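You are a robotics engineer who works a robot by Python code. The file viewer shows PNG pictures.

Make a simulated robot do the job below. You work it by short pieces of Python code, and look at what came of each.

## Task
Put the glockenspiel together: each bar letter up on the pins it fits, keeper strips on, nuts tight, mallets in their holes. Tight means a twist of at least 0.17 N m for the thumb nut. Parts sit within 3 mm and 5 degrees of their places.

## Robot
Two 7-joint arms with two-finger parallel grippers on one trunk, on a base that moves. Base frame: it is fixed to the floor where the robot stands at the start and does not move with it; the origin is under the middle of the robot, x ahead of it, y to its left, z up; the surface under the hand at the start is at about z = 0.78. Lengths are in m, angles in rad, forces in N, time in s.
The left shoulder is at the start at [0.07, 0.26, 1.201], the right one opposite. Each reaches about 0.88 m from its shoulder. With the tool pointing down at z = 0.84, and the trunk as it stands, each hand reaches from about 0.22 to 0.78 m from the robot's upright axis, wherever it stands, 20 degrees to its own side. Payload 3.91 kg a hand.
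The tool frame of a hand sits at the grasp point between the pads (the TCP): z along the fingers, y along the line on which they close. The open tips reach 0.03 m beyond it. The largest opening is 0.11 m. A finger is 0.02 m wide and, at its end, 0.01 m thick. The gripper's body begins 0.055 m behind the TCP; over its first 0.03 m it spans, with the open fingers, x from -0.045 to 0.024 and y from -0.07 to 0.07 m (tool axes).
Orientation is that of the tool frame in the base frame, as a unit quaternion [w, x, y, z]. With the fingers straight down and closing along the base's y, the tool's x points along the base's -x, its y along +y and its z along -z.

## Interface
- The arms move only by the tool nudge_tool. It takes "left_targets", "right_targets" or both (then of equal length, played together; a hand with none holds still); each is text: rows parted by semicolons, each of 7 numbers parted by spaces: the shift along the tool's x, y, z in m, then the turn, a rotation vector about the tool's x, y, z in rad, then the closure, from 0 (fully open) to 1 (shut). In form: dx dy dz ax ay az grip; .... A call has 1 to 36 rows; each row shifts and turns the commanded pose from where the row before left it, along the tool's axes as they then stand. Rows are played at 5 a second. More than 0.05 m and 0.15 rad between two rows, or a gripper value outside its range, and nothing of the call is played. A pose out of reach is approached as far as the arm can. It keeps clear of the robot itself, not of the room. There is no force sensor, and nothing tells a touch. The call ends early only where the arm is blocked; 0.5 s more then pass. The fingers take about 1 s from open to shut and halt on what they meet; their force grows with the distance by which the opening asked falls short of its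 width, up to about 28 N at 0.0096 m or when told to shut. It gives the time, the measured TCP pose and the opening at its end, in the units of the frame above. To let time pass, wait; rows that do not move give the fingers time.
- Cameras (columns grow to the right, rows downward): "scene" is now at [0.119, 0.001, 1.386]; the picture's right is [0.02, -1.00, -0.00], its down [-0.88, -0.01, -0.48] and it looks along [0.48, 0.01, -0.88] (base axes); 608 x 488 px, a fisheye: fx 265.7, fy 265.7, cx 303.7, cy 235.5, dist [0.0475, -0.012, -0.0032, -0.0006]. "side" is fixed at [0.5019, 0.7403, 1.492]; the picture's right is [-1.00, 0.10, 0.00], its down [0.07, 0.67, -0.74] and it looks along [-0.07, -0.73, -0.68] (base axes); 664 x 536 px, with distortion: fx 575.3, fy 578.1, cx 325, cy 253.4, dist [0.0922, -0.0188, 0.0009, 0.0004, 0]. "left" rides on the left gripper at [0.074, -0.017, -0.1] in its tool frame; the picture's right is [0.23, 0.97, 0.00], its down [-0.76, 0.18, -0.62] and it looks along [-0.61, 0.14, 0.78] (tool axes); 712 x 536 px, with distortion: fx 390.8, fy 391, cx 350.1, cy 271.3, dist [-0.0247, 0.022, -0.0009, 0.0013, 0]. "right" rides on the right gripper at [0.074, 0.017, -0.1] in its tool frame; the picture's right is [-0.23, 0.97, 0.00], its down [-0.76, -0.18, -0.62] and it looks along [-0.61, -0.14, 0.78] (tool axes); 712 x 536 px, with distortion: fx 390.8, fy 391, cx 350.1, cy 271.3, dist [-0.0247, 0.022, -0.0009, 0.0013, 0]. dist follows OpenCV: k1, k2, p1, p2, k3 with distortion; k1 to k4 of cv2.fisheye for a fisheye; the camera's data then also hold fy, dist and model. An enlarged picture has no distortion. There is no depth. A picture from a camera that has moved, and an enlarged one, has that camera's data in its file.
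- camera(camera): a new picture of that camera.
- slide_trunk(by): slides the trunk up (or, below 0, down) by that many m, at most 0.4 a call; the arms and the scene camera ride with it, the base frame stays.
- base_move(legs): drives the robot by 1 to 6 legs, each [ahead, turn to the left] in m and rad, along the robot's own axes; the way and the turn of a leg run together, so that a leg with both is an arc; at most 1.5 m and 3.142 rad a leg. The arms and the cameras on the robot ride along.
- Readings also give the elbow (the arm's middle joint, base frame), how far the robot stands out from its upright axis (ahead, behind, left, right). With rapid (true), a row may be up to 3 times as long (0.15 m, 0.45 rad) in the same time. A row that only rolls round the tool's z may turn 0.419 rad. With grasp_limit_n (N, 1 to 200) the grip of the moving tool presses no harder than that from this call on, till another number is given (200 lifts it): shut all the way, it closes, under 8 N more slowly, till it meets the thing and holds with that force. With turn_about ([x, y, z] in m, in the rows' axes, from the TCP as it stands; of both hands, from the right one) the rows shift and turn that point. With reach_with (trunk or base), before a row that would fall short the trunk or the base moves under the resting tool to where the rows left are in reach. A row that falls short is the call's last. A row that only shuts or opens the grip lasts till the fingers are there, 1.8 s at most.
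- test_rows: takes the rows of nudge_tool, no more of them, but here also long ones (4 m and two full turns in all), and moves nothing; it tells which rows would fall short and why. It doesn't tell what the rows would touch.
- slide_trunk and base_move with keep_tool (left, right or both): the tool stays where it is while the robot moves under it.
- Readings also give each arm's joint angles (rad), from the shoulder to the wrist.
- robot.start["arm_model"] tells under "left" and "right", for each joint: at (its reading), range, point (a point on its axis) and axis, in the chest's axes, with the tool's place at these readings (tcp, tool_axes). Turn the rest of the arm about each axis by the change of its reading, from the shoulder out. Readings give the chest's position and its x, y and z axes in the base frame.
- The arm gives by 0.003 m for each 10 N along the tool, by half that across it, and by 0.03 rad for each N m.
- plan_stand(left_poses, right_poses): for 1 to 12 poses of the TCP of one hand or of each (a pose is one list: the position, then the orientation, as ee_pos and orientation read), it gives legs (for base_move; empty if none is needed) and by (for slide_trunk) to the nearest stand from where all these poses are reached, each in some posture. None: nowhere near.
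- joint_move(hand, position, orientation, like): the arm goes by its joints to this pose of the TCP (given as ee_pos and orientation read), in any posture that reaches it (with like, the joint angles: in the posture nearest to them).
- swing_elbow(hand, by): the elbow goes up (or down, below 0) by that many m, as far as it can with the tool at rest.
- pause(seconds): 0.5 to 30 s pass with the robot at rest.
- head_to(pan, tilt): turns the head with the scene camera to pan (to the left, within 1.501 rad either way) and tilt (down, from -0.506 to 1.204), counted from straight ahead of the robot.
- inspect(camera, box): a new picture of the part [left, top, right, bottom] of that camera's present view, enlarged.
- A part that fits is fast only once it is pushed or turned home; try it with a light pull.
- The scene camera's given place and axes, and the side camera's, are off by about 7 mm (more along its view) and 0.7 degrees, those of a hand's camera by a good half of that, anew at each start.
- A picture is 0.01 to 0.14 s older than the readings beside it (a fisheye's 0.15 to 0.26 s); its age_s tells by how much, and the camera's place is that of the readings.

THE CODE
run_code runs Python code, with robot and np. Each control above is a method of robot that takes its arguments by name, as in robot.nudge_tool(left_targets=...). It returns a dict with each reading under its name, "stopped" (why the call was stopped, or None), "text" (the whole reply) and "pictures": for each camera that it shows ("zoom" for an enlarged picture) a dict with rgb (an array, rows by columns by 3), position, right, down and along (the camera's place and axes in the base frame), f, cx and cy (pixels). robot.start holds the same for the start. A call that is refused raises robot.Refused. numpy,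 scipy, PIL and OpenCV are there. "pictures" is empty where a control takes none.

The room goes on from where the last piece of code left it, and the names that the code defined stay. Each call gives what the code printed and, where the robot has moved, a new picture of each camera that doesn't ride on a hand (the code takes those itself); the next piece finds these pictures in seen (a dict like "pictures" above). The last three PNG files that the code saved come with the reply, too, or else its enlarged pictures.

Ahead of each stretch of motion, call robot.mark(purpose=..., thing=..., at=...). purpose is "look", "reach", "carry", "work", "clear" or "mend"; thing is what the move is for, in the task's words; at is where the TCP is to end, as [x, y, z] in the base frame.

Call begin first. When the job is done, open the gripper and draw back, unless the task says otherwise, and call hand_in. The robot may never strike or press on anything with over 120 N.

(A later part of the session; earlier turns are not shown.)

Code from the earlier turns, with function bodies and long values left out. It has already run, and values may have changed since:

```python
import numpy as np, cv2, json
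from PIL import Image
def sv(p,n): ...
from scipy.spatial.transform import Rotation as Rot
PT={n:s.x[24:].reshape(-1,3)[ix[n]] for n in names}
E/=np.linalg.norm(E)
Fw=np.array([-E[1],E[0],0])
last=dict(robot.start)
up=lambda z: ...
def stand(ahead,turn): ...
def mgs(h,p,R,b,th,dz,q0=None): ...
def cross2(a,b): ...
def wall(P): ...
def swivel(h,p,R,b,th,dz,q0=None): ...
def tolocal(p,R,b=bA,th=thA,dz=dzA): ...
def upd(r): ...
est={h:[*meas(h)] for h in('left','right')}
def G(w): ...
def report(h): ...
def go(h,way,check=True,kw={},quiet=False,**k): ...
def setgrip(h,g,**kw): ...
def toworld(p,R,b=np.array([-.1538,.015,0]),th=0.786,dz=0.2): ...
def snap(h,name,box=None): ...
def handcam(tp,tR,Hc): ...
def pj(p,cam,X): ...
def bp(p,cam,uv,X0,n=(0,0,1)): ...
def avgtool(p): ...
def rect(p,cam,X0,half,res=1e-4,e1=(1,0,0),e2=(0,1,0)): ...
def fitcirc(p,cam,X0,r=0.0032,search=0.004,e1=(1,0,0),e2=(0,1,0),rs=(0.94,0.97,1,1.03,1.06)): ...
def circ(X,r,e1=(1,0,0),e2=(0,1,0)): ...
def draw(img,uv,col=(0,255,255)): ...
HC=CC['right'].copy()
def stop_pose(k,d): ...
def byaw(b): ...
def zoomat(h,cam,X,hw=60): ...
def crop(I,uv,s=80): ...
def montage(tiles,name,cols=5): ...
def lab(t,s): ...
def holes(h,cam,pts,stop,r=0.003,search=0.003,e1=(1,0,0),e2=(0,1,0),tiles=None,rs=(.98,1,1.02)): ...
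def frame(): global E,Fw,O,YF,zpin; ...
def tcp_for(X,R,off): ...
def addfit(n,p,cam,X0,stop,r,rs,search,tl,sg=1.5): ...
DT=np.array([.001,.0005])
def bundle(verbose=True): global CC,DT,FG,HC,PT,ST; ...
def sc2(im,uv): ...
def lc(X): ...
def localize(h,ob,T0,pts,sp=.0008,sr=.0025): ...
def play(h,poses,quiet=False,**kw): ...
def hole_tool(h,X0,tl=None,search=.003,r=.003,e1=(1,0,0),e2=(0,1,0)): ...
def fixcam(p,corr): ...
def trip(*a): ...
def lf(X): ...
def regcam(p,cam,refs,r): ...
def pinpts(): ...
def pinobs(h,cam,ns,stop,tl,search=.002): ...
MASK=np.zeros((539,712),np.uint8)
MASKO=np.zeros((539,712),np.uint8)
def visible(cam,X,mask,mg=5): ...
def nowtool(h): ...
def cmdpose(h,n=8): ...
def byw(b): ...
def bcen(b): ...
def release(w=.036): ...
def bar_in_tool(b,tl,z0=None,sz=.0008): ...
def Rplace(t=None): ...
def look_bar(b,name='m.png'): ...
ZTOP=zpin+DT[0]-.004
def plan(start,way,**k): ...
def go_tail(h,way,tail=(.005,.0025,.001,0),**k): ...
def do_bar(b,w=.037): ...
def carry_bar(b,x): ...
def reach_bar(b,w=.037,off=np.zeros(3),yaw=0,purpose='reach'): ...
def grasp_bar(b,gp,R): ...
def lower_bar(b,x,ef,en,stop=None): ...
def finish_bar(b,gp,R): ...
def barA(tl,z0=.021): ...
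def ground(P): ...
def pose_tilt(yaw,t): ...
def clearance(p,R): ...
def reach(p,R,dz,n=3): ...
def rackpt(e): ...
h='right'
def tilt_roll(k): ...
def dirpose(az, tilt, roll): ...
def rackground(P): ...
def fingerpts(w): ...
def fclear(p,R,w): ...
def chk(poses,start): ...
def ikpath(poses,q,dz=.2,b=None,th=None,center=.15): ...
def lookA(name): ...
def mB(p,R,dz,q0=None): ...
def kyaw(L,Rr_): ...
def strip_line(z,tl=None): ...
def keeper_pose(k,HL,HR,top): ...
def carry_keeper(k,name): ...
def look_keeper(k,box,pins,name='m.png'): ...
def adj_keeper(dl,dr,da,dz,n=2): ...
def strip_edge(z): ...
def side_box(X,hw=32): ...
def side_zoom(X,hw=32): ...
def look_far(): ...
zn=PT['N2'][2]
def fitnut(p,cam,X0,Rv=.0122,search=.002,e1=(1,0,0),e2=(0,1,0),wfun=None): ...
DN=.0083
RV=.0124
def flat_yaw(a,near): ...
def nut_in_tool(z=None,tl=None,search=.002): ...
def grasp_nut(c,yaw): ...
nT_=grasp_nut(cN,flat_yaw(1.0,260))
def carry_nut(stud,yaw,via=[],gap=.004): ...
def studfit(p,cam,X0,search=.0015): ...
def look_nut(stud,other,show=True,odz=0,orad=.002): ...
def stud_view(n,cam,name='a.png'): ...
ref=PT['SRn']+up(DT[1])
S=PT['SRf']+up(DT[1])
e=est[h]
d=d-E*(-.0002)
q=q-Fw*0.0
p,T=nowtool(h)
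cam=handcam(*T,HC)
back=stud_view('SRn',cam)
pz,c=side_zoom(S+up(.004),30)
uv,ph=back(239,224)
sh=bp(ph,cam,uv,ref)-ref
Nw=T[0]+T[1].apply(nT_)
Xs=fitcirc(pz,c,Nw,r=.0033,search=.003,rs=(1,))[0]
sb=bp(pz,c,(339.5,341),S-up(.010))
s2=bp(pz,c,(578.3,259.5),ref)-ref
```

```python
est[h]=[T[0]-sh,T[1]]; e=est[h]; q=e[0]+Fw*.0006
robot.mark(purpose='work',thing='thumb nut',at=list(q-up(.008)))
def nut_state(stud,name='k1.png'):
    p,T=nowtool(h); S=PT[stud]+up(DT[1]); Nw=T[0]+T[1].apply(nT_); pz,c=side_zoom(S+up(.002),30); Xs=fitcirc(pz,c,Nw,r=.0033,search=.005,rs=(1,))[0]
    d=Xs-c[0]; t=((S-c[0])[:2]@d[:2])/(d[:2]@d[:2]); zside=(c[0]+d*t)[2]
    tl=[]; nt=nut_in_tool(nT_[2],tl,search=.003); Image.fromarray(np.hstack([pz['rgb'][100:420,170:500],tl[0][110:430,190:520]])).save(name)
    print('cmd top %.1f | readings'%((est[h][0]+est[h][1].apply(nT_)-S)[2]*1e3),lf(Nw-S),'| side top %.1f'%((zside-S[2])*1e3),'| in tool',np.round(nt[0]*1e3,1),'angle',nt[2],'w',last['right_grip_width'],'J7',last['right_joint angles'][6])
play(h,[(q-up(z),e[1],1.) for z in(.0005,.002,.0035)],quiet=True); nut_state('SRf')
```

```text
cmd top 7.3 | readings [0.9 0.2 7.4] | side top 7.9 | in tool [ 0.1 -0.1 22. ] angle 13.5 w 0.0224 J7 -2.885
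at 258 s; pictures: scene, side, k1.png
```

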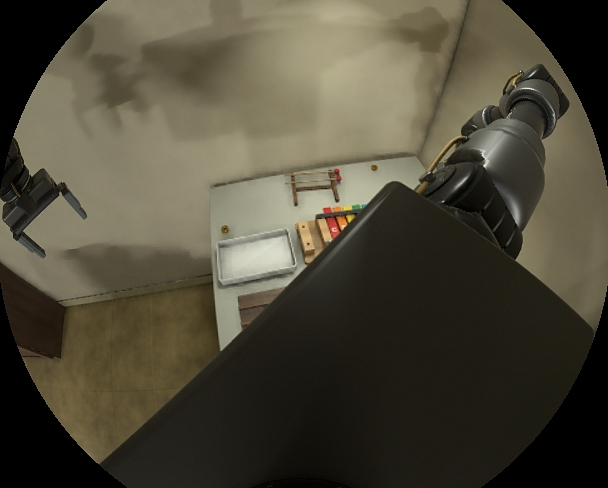

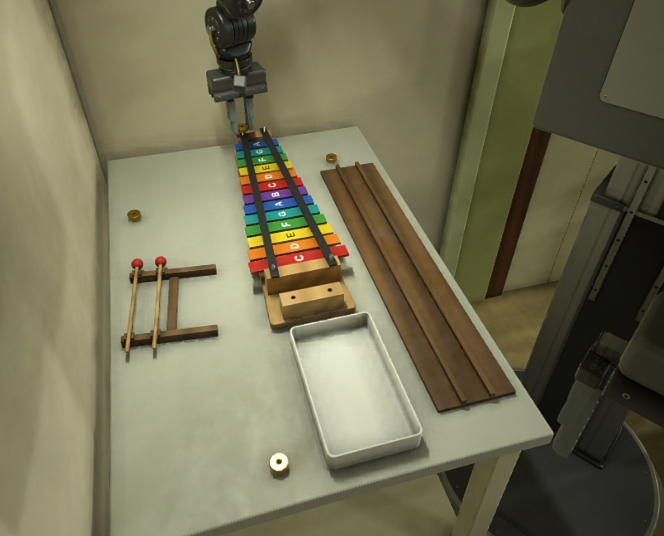

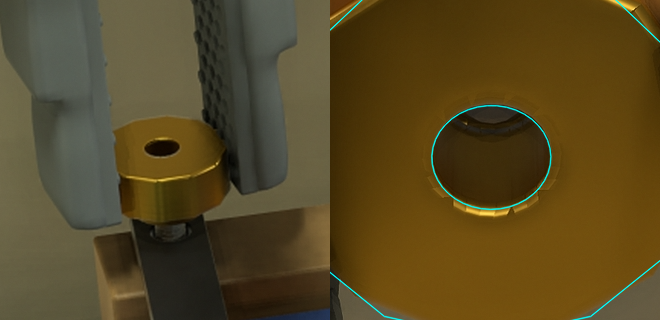

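```python
e=est[h]; play(h,[(e[0]-up(z),e[1],1.) for z in(.0015,.003)],quiet=True); nut_state('SRf')
```

```text
cmd top 4.3 | readings [0.9 0.8 6.2] | side top 7.2 | in tool [ 0.2 -0.1 22. ] angle 13.5 w 0.0225 J7 -2.885
at 259 s; pictures: scene, side, k1.png
```

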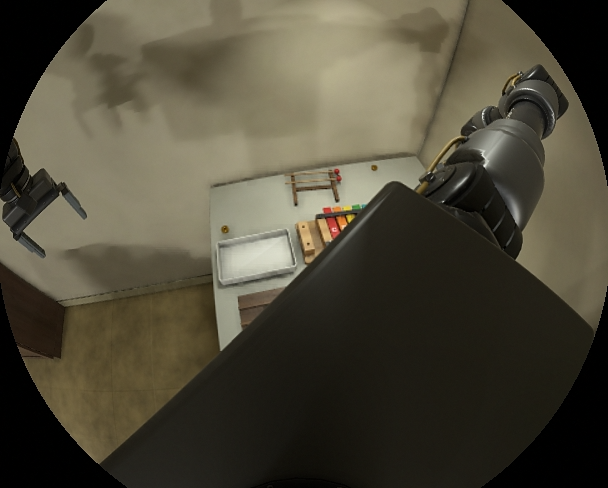

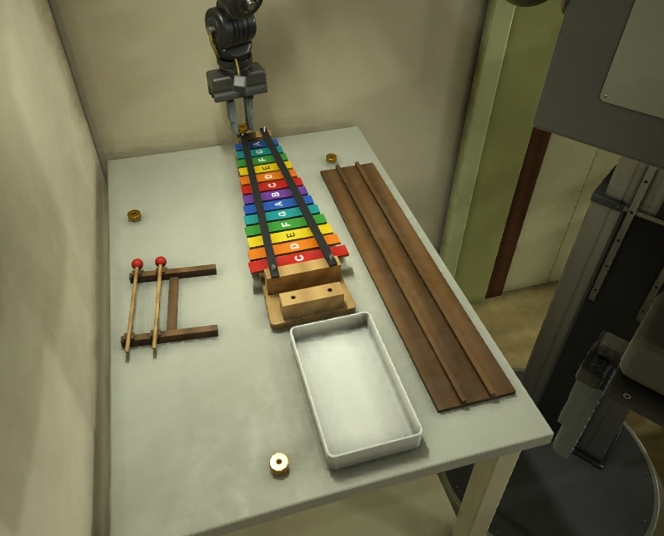

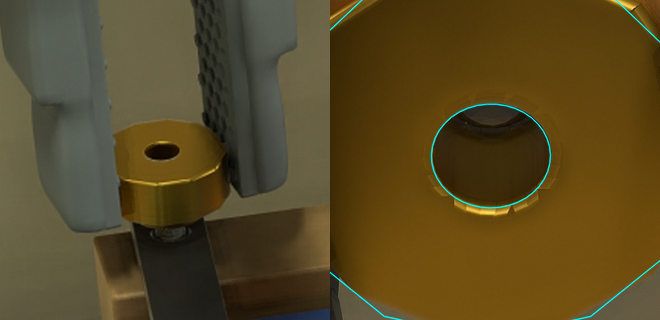

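```python
def rollrows(p,R,ang,g,step=.415):
    n=int(np.ceil(abs(ang)/step-1e-9)); return [(p,R*Rot.from_euler('z',ang*(i+1)/n),g) for i in range(n)]
def rows_from(start,poses):
    p,R=start[0],start[1]; out=[]
    for (q,S,g) in poses:
        d=R.inv().apply(q-p); a=(R.inv()*S).as_rotvec()
        out.append(' '.join(('%.6f'%v if abs(v)>5e-7 else '0') for v in [*d,*a])+' %.4f'%g); p,R=q,S
    return '; '.join(out)
e=est[h]; ps=rollrows(e[0],e[1],np.radians(142),1.); print(len(ps),chk(ps,e)); play(h,ps); nut_state('SRf')
```

```text
6 every row is in reach
t 260.3 right meas [ 0.5649 -0.3669  0.8809] meas-est mm [0.4 1.4 1.4] deg [-0.04 -0.18  0.06] w 0.0224 elbow wall 0.164 q [ 0.99  1.86 -1.89  1.4  -0.72  0.28 -0.57] chest z 1.2703
cmd top 4.3 | readings [-0.  -0.   6.2] | side top 6.5 | in tool [ 0.1 -0.1 22. ] angle 18.0 w 0.0224 J7 -0.571
at 260 s; pictures: scene, side, k1.png
```

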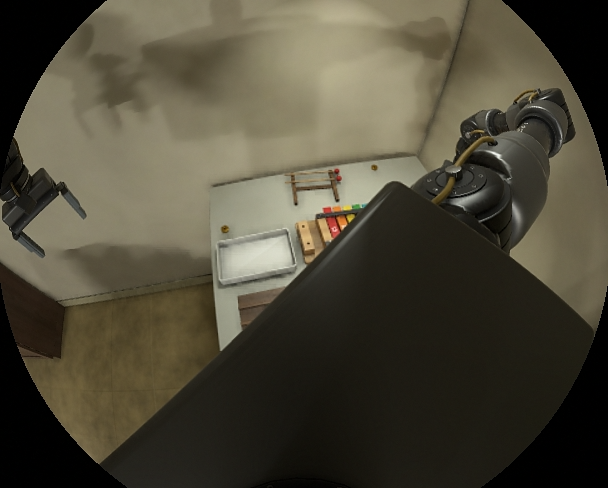

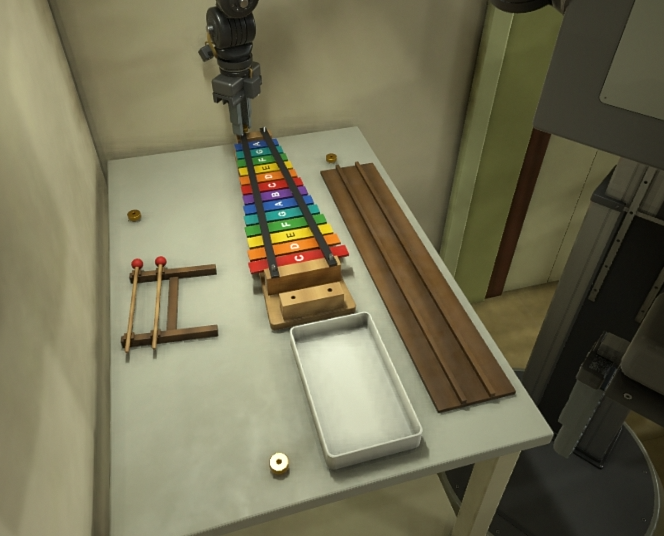

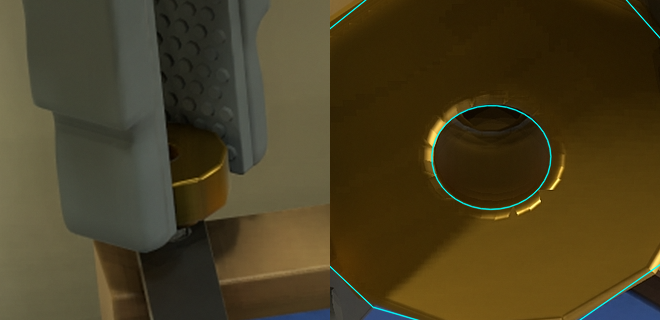

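```python
def nut_top(stud,z0,name=None):
    S=PT[stud]+up(DT[1]); pz,c=side_zoom(S+up(.002),30); Xs,r,sc=fitcirc(pz,c,S+up(z0),r=.0033,search=.004,rs=(1,))
    d=Xs-c[0]; t=((S-c[0])[:2]@d[:2])/(d[:2]@d[:2]); zs=(c[0]+d*t)[2]-S[2]
    I=pz['rgb'].copy(); draw(I,pj(pz,c,circ(Xs,.0033)))
    return zs,I[130:400,190:480]
WO=.031; e=est[h]; q=e[0]+up(.0017)
play(h,[(q,e[1],1.),(q,e[1],G(WO))]+rollrows(q,e[1],-np.radians(142),G(WO)))
zs,I=nut_top('SRf',.006); print(zs); p,T=nowtool(h); cam=handcam(*T,HC); pz=zoomat(h,cam,PT['SRf']+up(.007)); Image.fromarray(np.hstack([cv2.resize(I,None,fx=539/270,fy=539/270)[:539],pz['rgb']])).save('k1.png')
```

```text
t 262.7 right meas [ 0.5645 -0.3681  0.8812] meas-est mm [0.  0.2 0. ] deg [ 0.01 -0.3   0.53] w 0.0306 elbow wall 0.181 q [ 0.53  1.84 -1.68  1.44 -0.45  0.35 -2.9 ] chest z 1.2708
0.006806730005384232
at 263 s; pictures: scene, side, k1.png
```

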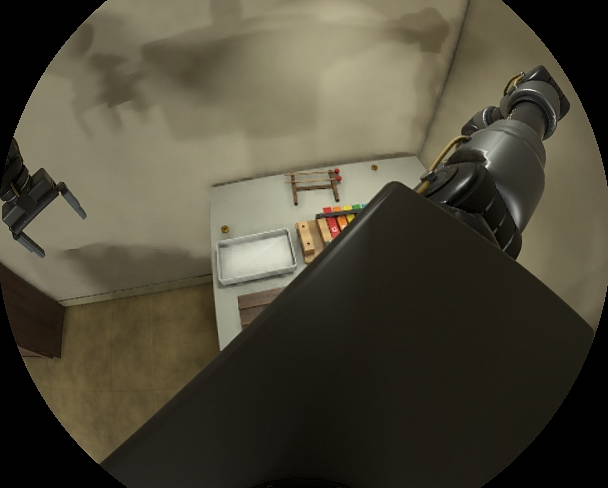

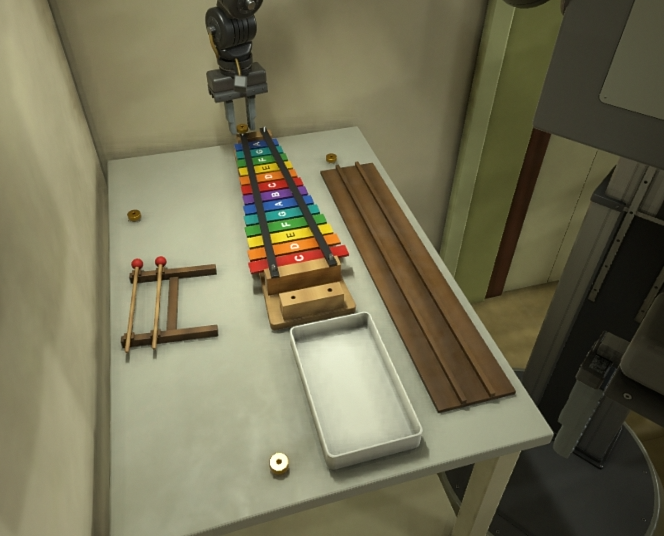

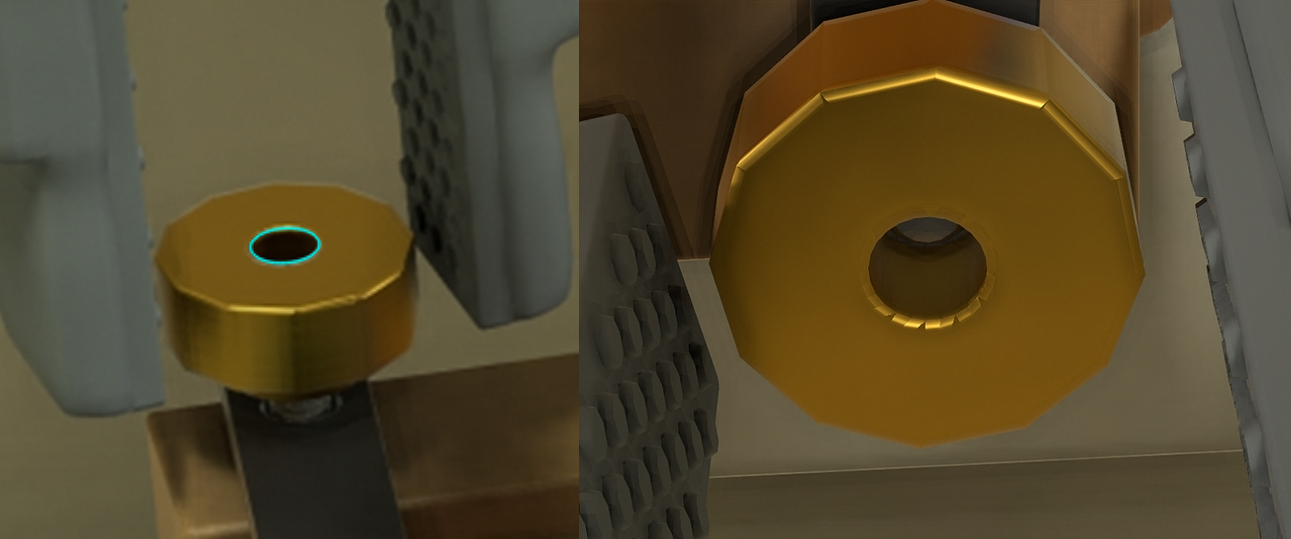

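```python
ZOFF=.0004
def center_on(stud,zs):
    """with open fingers: where the nut is in the hand; returns the TCP target that centres it at depth DN"""
    p,T=nowtool(h); ztop=PT[stud][2]+DT[1]+zs-ZOFF; z=(T[0][2]+est[h][0][2])/2-ztop; X,X2,a,sc=nut_in_tool(z,search=.003); c=(X+X2)/2
    print('   nut in tool',np.round(c*1e3,1),'angle',a,'score %.1f'%sc); return c
def strokes(n,ang,shift=None,wo=WO):
    e=est[h]; q=e[0].copy(); R=e[1]; ps=[]
    for i in range(n):
        if i==0 and shift is not None: q=q+shift; ps.append((q,R,G(wo)))
        elif i>0 and (i%2==0 or ang>3.5): q=q-up(ang/2/np.pi*.001*(1 if ang>3.5 else 2)); ps.append((q,R,G(wo)))
        ps.append((q,R,1.)); ps+=rollrows(q,R,ang,1.); R2=ps[-1][1]; ps.append((q,R2,G(wo))); ps+=rollrows(q,R2,-ang,G(wo))
    per=len(ps)
    while ps:   # split between strokes only
        k=len(ps) if len(ps)<=36 else max(i for i in range(1,37) if ps[i][2]==1. and ps[i-1][2]<1.)
        play(h,ps[:k],quiet=len(ps)>k); ps=ps[k:]
def cshift(c,ang,gain=.8): R=est[h][1]; return R.apply([c[0]*gain,c[1]*gain,c[2]-(.03-DN)+ang/2/np.pi*.0005])
A1=np.radians(142); c=center_on('SRf',zs); strokes(4,A1,cshift(c,A1)); zs,I=nut_top('SRf',zs-.0016); print(zs); c=center_on('SRf',zs); Image.fromarray(I).save('k1.png')
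```

```text
nut in tool [ 0.2 -0.3 21.6] angle 15.0 score 4.8
t 279.3 right meas [ 0.5644 -0.3688  0.8822] meas-est mm [ 0.2 -0.5  1.9] deg [ 0.07 -0.21  0.28] w 0.0306 elbow wall 0.179 q [ 0.52  1.83 -1.68  1.44 -0.44  0.35 -2.9 ] chest z 1.2736
0.005270324710864416
   nut in tool [-0.5 -0.2 22.8] angle 12.0 score 4.7
at 279 s; pictures: scene, side, k1.png
```

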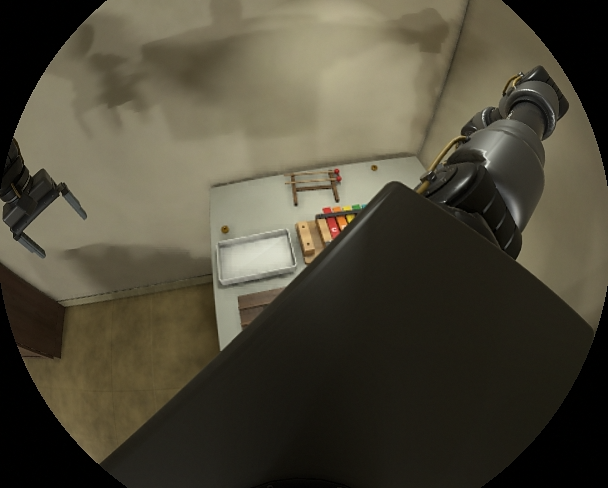

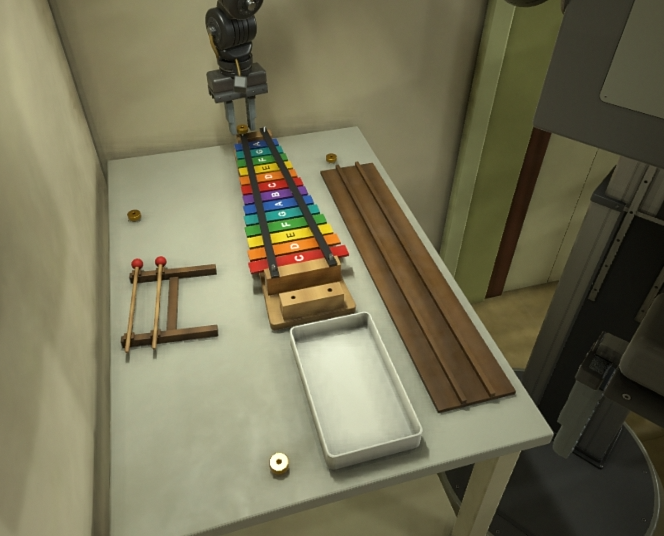

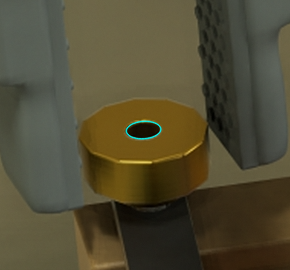

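```python
for k in range(2):
    strokes(4,A1,cshift(c,A1)); zs,I=nut_top('SRf',zs-.0016); print(zs); c=center_on('SRf',zs)
p,T=nowtool(h); cam=handcam(*T,HC); pz=zoomat(h,cam,PT['SRf']+up(.002)); Image.fromarray(np.hstack([cv2.resize(I,None,fx=539/270,fy=539/270)[:539],pz['rgb']])).save('k1.png')
```

```text
t 296.3 right meas [ 0.5642 -0.3684  0.8806] meas-est mm [0.  0.3 2.4] deg [ 0.01 -0.3   0.28] w 0.0306 elbow wall 0.184 q [ 0.52  1.83 -1.68  1.44 -0.44  0.35 -2.89] chest z 1.2707
0.003791264767208591
   nut in tool [ 0.   0.2 22.3] angle 13.5 score 4.6
t 313.2 right meas [ 0.5631 -0.3689  0.8764] meas-est mm [-1.2 -0.2 -0.2] deg [-0.15 -0.33  0.44] w 0.0306 elbow wall 0.181 q [ 0.52  1.83 -1.69  1.43 -0.43  0.34 -2.89] chest z 1.2725
0.003171116573966959
   nut in tool [-0.4  0.3 20.6] angle 16.5 score 4.7
at 313 s; pictures: scene, side, k1.png
```

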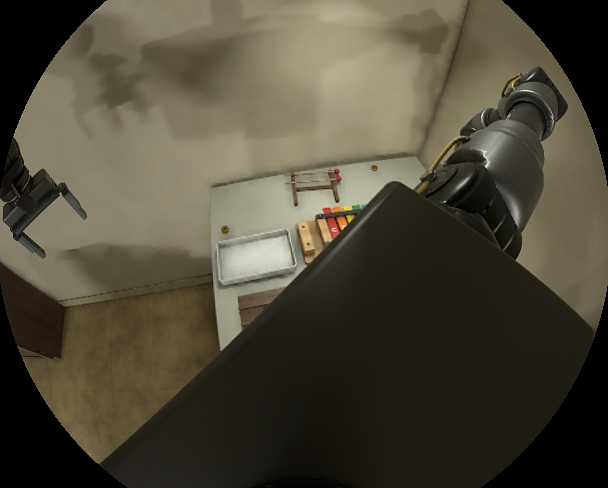

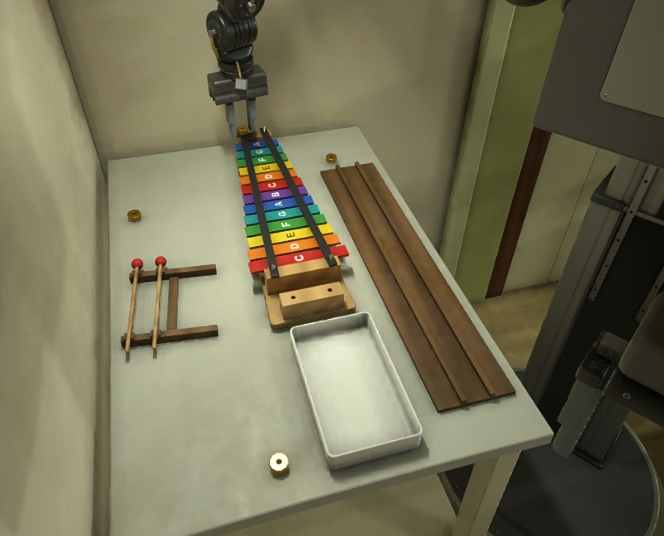

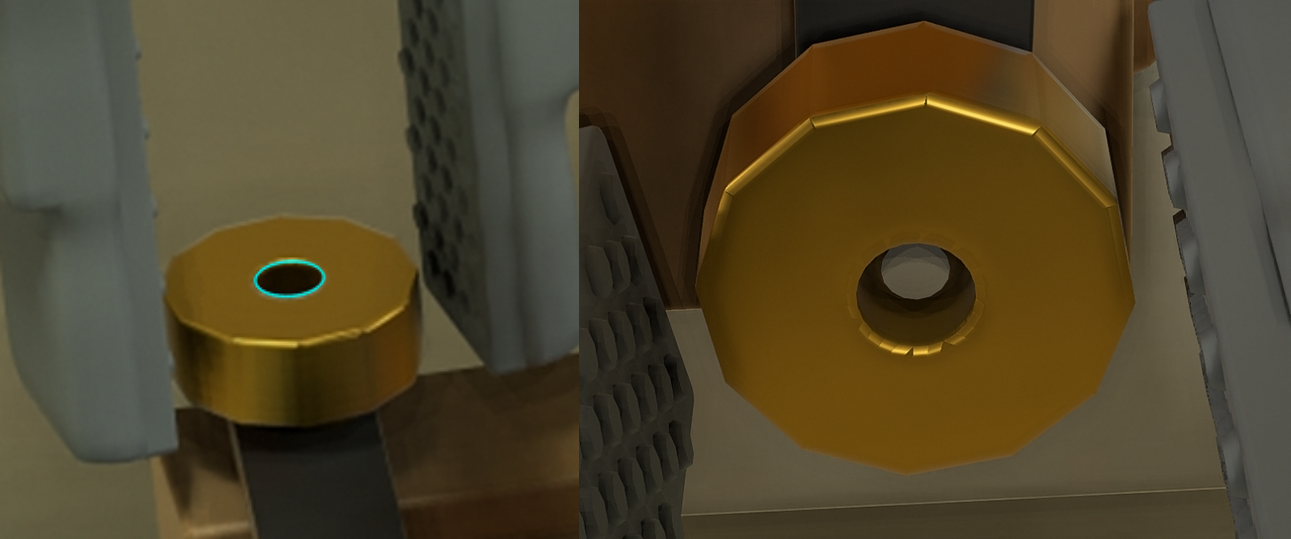

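```python
pz,c_=side_zoom((PT['MHf']+PT['MHn'])/2,40); print('frame shift',[lf(fitcirc(pz,c_,PT[n],r=.00375,search=.003,rs=(1,))[0]-PT[n]) for n in('MHf','MHn')])
p,T=nowtool(h); cam=handcam(*T,HC); back=stud_view('SRn',cam)
pz,c_=side_zoom(PT['N1']-up(.005),20); sv(pz,'k1.png'); print([(t,np.round(pj(pz,c_,PT['N1']-up(t)),1)) for t in(0,.0094,.0124)])
pz,c_=side_zoom(PT['SRf']+Fw*-.02,22); sv(pz,'k2.png')
```

```text
frame shift [array([-0.2,  0.1,  0. ]), array([-0.2,  0.1,  0. ])]
[(0, array([334.8, 239.2])), (0.0094, array([334. , 295.1])), (0.0124, array([333.8, 312.8]))]
at 313 s; pictures: a.png, k1.png, k2.png
```

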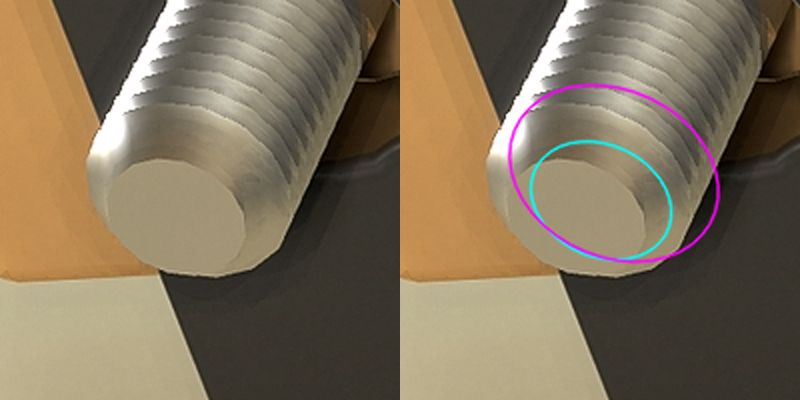

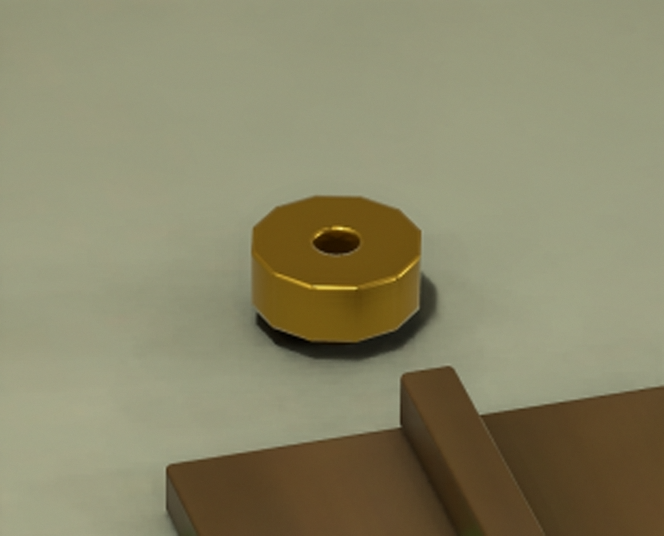

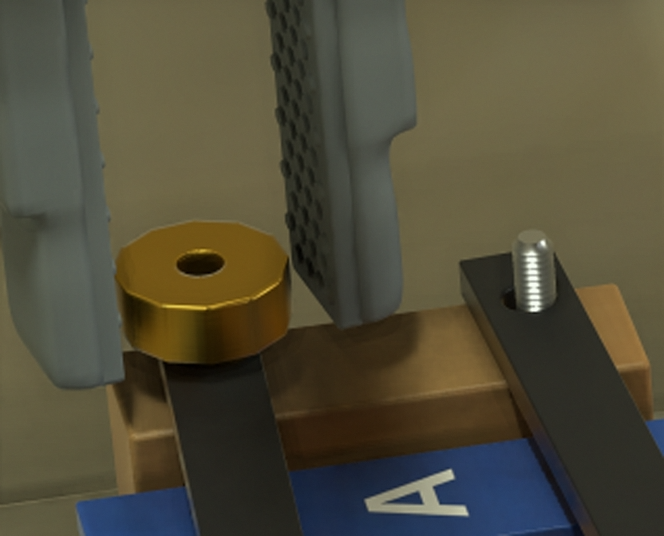

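```python
def yaw_between(p1,p2,cam,Xc,half=.05):
    """turn of the hand between two pictures, from the scene around the nut (rad, + = to the left)"""
    ims=[]
    for p in(p1,p2):
        im,g=rect(p,cam,Xc,half,res=2e-4); ims.append(cv2.GaussianBlur(im.mean(2),(0,0),1.2))
    a,b=np.meshgrid(g,g); X=Xc+np.stack([a,b,0*a],-1); uv=pj(p1,cam,X); u=np.clip(uv[...,0],0,711).astype(int); v=np.clip(uv[...,1],0,538).astype(int)
    M=cv2.dilate(MASK|MASKO,np.ones((15,15),np.uint8)); ok=(M[v,u]==0)&(uv[...,1]>4)&(uv[...,0]>4)&(uv[...,0]<708)&(v<170)
    W=np.eye(2,3,dtype=np.float32); cc,W=cv2.findTransformECC(ims[0],ims[1],W,cv2.MOTION_EUCLIDEAN,(3,200,1e-7),ok.astype(np.uint8),1)
    return -np.arctan2(W[1,0],W[0,0]),cc
def nut_world_angle(T):
    X,X2,a,sc=nut_in_tool(T[0][2]-(PT['SRf'][2]+DT[1]+.0027),search=.003); xa=T[1].apply([1,0,0]); return (np.degrees(np.arctan2(xa[1],xa[0]))-a)%30
def snug(stud,F,deg=10):
    e=est[h]; p0,T0=nowtool(h); a0=nut_world_angle(T0)
    play(h,[(e[0],e[1],1.)]+rollrows(e[0],e[1],np.radians(deg),1.,step=.06),quiet=True,grasp_limit_n=F)
    p1,T1=nowtool(h); j1=last['right_joint angles'][6]; w=last['right_grip_width']
    e=est[h]; play(h,[(e[0],e[1],G(WO))],quiet=True); p2,T2=nowtool(h); a2=nut_world_angle(T2)
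    d,cc=yaw_between(p1,p2,handcam(*T1,HC),np.r_[(T1[0]+T1[1].apply([.03,0,0]))[:2],ZTOP+.004])
    print('nut angle %.1f -> %.1f | spring-back %.4f rad (cc %.3f) = %.2f N m | J7 %.3f -> %.3f | w'%(a0,a2,d,cc,-d/.03,j1,last['right_joint angles'][6]),w); return d
snug('SRf',18); print(nut_top('SRf',.003)[0])
```

```text
nut angle 3.7 -> 27.9 | spring-back -0.0015 rad (cc 0.999) = 0.05 N m | J7 -2.726 -> -2.726 | w 0.0239
0.0032322619538610597
at 315 s; pictures: scene, side, 1007_zoom.png, 1008_zoom.png, 1009_zoom.png
```

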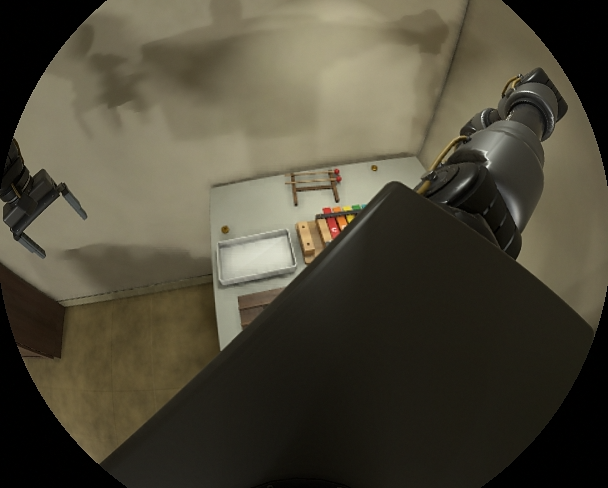

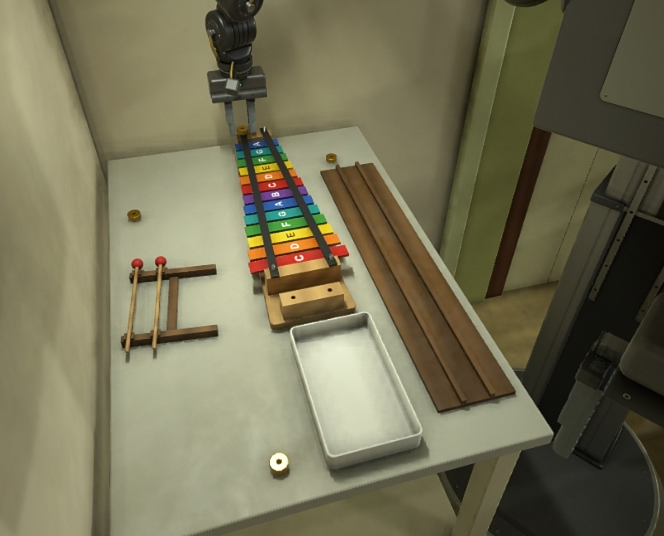

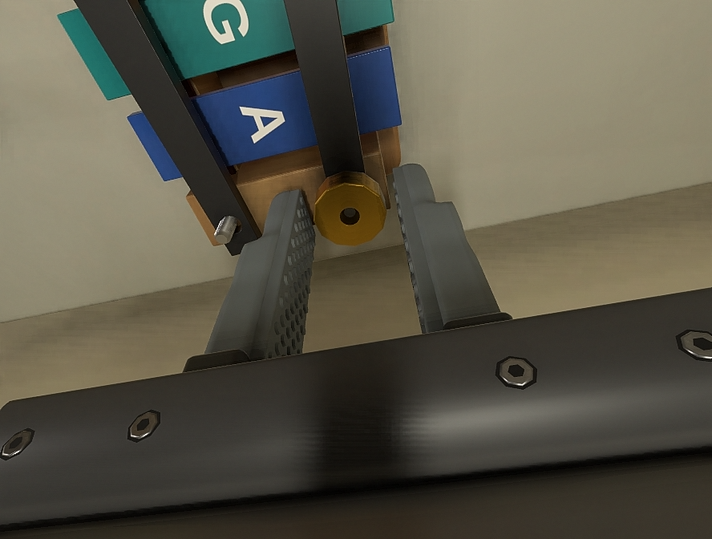

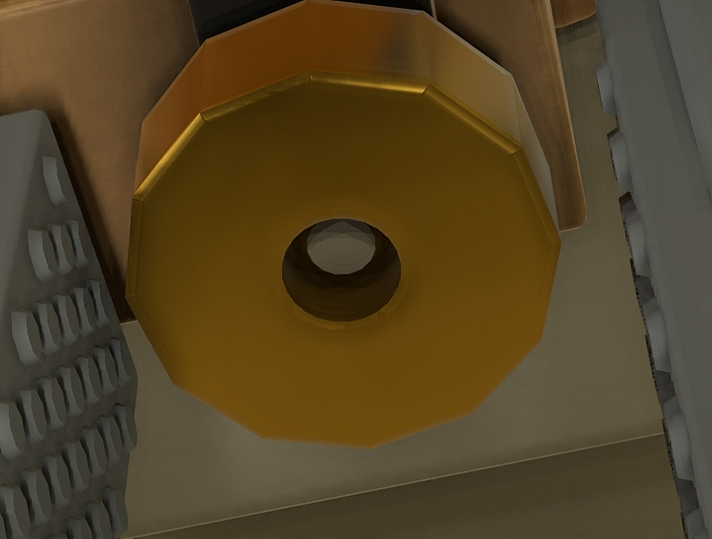

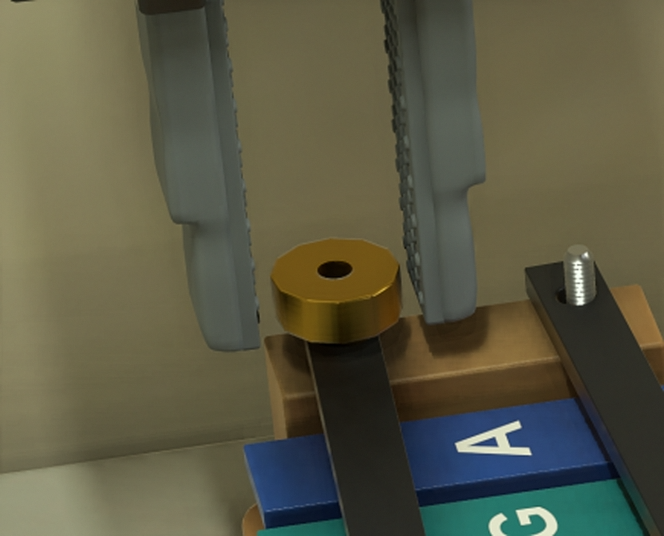

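```python
import inspect as _i
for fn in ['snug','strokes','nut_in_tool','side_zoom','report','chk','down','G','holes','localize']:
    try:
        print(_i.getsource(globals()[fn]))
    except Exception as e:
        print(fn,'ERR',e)
print(last)
r=robot.camera(camera='side'); Image.fromarray(r['pictures']['side']['rgb']).save('s.png')
r=robot.camera(camera='right'); Image.fromarray(r['pictures']['right']['rgb']).save('r.png')
```

```text
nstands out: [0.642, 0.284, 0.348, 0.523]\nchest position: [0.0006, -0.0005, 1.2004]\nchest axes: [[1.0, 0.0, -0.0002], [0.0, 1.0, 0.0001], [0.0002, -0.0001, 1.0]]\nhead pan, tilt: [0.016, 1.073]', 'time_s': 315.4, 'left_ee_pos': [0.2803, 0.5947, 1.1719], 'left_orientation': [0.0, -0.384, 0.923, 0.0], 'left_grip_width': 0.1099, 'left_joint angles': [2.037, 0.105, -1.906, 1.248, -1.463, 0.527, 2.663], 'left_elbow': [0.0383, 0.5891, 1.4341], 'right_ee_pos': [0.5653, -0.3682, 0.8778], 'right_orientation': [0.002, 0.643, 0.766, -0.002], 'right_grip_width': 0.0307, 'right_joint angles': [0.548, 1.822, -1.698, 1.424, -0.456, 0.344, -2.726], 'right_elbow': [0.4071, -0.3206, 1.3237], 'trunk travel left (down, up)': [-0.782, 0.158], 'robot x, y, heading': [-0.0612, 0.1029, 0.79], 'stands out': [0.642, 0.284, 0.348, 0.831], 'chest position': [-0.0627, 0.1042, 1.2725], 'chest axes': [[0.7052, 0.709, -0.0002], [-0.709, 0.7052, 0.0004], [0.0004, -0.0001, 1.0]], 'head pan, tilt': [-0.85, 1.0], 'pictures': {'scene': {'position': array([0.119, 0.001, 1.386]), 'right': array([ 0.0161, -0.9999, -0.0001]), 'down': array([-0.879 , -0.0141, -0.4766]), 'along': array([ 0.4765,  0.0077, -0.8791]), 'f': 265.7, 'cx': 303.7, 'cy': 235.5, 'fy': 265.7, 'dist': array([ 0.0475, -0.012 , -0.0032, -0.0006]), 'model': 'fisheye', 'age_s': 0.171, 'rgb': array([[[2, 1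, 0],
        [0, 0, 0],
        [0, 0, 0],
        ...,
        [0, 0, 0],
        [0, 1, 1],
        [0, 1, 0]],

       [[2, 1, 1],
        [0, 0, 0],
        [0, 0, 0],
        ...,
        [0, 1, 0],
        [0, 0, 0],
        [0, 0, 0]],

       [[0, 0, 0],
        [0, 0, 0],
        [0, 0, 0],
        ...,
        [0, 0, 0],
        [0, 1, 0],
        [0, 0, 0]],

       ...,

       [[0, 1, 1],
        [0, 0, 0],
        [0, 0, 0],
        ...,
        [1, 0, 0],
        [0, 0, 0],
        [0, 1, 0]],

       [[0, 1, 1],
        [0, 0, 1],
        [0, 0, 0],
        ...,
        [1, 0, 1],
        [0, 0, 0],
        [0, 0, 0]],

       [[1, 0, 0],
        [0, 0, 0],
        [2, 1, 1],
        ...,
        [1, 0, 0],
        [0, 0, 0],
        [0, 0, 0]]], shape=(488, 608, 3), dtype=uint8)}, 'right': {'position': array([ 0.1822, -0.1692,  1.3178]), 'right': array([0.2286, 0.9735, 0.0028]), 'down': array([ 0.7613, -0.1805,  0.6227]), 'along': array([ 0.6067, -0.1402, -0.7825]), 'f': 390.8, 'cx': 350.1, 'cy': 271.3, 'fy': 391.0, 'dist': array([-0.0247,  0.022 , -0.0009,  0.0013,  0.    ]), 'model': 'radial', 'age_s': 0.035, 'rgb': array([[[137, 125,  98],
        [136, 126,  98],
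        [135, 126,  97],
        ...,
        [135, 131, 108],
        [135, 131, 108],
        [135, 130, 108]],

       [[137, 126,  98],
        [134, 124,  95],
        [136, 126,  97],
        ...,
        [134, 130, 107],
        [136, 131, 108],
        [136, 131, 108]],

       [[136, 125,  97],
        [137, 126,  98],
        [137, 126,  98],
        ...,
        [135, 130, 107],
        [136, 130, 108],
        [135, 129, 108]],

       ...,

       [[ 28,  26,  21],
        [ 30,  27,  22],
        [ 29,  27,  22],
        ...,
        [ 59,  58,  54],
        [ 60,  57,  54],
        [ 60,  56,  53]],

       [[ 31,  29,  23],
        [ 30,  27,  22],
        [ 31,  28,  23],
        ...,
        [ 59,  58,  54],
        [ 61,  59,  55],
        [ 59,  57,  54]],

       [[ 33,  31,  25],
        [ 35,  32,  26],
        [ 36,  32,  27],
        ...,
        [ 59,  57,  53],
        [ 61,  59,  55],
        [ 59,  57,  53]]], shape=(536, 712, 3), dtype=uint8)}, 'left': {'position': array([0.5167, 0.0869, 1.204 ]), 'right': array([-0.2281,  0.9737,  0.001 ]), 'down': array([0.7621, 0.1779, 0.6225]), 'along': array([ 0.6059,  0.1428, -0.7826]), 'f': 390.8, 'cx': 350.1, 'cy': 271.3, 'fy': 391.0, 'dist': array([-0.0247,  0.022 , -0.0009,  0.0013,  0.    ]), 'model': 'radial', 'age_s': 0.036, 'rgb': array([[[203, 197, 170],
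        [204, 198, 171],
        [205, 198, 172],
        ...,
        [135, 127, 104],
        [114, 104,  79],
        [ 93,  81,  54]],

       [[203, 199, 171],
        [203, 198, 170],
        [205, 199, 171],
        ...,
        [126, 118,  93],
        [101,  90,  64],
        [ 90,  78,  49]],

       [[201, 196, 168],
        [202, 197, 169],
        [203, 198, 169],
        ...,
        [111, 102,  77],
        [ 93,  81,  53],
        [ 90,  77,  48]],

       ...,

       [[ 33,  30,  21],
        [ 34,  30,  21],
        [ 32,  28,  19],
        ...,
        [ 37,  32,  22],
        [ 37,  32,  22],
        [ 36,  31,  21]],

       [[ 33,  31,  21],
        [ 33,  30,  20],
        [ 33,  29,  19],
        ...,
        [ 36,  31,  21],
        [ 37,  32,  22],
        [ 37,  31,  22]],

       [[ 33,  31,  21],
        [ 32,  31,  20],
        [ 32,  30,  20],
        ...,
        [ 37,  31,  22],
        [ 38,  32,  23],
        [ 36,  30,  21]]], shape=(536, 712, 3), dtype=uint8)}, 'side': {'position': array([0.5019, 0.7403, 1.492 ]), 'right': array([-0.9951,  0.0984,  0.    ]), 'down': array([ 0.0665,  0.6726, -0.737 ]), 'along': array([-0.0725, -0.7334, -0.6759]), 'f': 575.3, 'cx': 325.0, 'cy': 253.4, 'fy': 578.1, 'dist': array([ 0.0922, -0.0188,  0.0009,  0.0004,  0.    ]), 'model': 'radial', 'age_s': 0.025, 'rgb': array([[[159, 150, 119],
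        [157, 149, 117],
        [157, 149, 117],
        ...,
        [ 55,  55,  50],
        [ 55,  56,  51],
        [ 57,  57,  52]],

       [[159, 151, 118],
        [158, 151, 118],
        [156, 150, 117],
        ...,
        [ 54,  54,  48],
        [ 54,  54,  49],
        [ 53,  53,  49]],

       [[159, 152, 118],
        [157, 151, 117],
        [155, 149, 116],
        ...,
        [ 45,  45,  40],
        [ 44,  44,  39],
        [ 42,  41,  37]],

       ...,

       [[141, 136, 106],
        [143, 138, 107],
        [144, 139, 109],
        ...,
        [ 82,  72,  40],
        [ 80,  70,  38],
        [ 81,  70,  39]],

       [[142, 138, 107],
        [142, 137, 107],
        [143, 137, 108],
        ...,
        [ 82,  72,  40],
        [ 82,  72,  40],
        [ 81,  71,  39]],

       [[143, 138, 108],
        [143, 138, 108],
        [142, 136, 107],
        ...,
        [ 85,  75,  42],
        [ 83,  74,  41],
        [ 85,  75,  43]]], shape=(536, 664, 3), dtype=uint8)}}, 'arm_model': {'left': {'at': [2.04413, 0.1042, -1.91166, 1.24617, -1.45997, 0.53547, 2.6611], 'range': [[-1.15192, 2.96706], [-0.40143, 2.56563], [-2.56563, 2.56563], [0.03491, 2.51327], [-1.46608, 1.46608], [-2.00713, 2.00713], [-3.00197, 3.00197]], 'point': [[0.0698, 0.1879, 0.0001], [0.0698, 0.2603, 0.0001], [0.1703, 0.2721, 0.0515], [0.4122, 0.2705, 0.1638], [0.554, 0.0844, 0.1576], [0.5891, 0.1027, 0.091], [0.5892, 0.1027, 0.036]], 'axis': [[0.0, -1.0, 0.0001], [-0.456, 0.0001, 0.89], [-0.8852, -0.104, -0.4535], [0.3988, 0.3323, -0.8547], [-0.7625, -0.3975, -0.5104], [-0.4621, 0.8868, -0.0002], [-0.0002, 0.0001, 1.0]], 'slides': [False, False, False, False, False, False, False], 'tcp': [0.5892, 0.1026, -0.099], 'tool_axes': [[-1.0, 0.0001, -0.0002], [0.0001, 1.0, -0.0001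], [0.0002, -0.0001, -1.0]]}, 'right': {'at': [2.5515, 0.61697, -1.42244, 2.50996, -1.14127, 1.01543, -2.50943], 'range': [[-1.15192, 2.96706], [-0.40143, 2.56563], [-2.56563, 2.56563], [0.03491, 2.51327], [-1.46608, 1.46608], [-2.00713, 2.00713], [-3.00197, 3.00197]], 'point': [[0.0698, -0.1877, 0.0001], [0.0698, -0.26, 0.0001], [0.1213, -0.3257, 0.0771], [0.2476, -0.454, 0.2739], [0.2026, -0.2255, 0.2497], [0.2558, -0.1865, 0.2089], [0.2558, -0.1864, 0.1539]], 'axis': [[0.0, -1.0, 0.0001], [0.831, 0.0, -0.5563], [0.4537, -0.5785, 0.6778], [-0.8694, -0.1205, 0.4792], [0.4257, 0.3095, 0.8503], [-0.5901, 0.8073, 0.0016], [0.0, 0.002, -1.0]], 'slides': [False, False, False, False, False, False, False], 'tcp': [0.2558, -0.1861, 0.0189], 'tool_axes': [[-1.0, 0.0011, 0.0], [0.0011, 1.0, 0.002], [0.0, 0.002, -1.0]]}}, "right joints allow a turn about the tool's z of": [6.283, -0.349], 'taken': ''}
at 315 s; pictures: s.png, r.png
```

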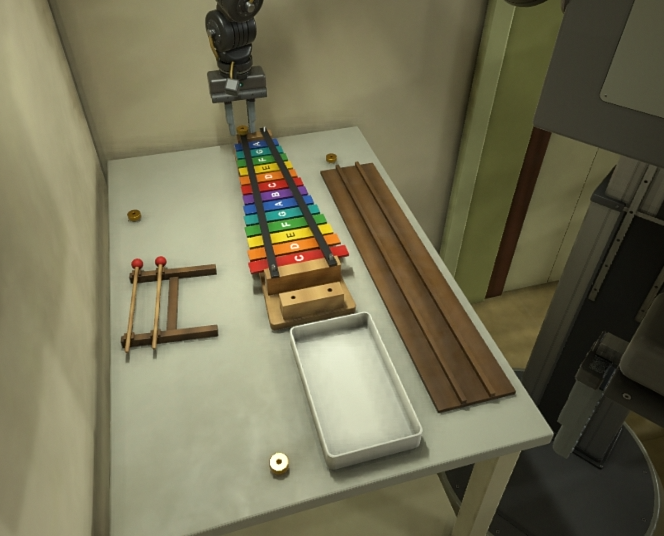

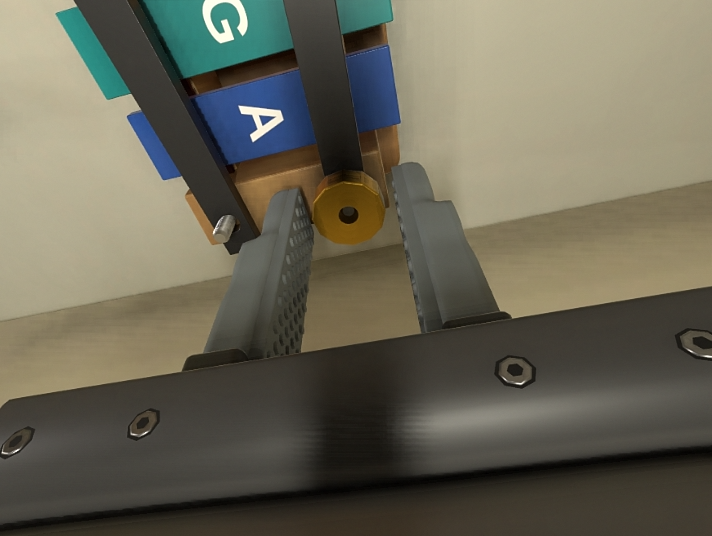

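```python
def frame_ref():
    out={}
    for n in('MHf','MHn'):
        X0=PT[n]; pz,c=side_zoom(X0,30); X,r,sc=fitcirc(pz,c,X0,r=.00375,search=.004,rs=(1,)); out[n]=X
    return out
f0=frame_ref()
robot.mark(purpose='work',thing='thumb nut',at=list(est[h][0]))
d=snug('SRf',25,30)
f1=frame_ref(); print({k:np.round((f1[k]-f0[k])*1e3,1) for k in f0},{k:np.round((f1[k]-PT[k])*1e3,1) for k in f0})
zs,I=nut_top('SRf',.003); print(zs); Image.fromarray(I).save('a.png'); report(h)
```

```text
nut angle 27.9 -> 27.7 | spring-back -0.0116 rad (cc 0.998) = 0.39 N m | J7 -2.232 -> -2.222 | w 0.0237
{'MHf': array([0., 0., 0.]), 'MHn': array([0., 0., 0.])} {'MHf': array([0. , 0.2, 0. ]), 'MHn': array([-0.1,  0.3,  0. ])}
0.003175029958226272
t 319.2 right meas [ 0.5649 -0.3677  0.8779] meas-est mm [0.6 1.  1.3] deg [ 0.17 -0.14 -0.04] w 0.0307 elbow wall 0.176 q [ 0.62  1.83 -1.74  1.42 -0.49  0.34 -2.22] chest z 1.2725
at 319 s; pictures: scene, side, a.png
```

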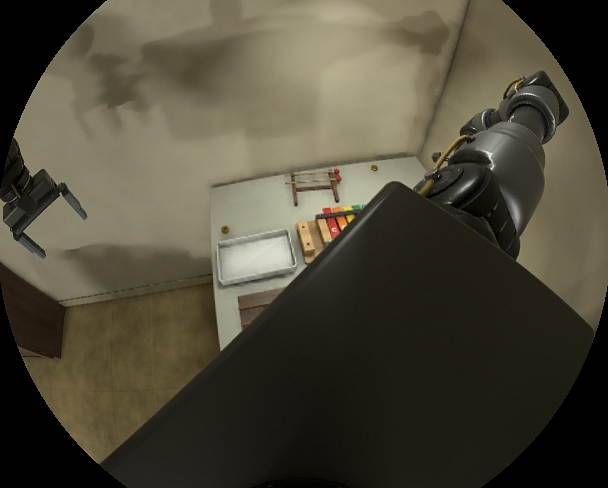

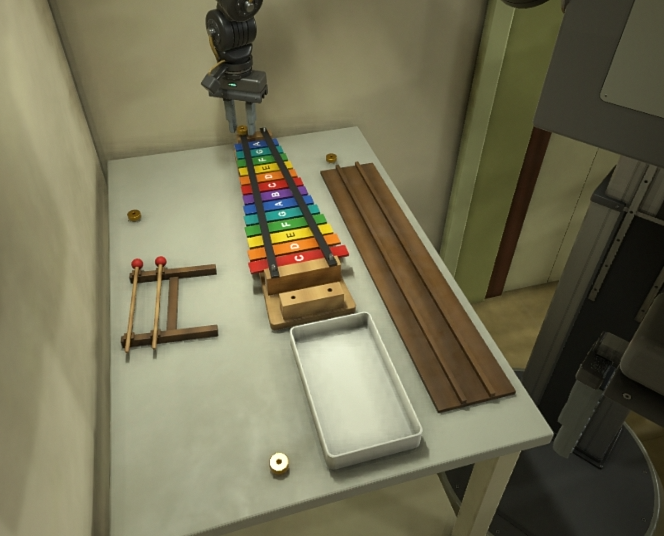

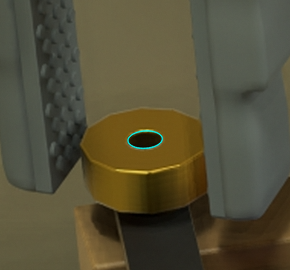

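```python
NP={'N1':np.array([0.3752,-0.3421,zn]),'N4':np.array([0.5193,0.3597,zn]),'N3':np.array([0.777,-0.1761,zn])}
print(zn,RV); tl=[]; NA={}
for n,X0 in NP.items():
    pz,c=side_zoom(X0,40); X,r,sc=fitcirc(pz,c,X0,r=.0033,search=.004,rs=(1,)); X2,a,s2=fitnut(pz,c,X,RV,search=.001)
    I=pz['rgb'].copy(); t=np.radians(a+30*np.arange(13)); draw(I,pj(pz,c,X2+RV*np.c_[np.cos(t),np.sin(t),0*t])); tl.append(I[60:480,120:540]); NA[n]=a
    print(n,np.round((X-X0)*1e3,1),np.round((X2-X0)*1e3,1),a,s2,'wall %.3f'%wall(X0),'flat yaw near 280:',flat_yaw(a,280))
Image.fromarray(np.hstack(tl)).save('a.png')
for s in('SRf','SRn','SLn','SLf'): print(s,PT[s]+up(DT[1]),wall(PT[s]))
print(ZOFF,DT)
```

```text
0.79238159757206 0.0124
N1 [-0.1  0.4  0. ] [0.  0.6 0. ] 7.5 3.9925222 wall 0.164 flat yaw near 280: 292.5
N4 [-0.3 -0.7  0. ] [-0.5 -0.2  0. ] 13.5 4.591183 wall 0.832 flat yaw near 280: 268.5
N3 [-0.1 -0.2  0. ] [-0.1  0.   0. ] 9.0 4.004532 wall 0.261 flat yaw near 280: 294.0
SRf [ 0.5642 -0.3679  0.8531] 0.10704103688422337
SRn [ 0.5175 -0.3765  0.8531] 0.1063162521692928
SLn [0.4179 0.0422 0.8531] 0.5357341403498685
SLf [0.5135 0.0595 0.8531] 0.5368644583334929
0.0004 [0.0014 0.0012]
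at 319 s; pictures: a.png
```

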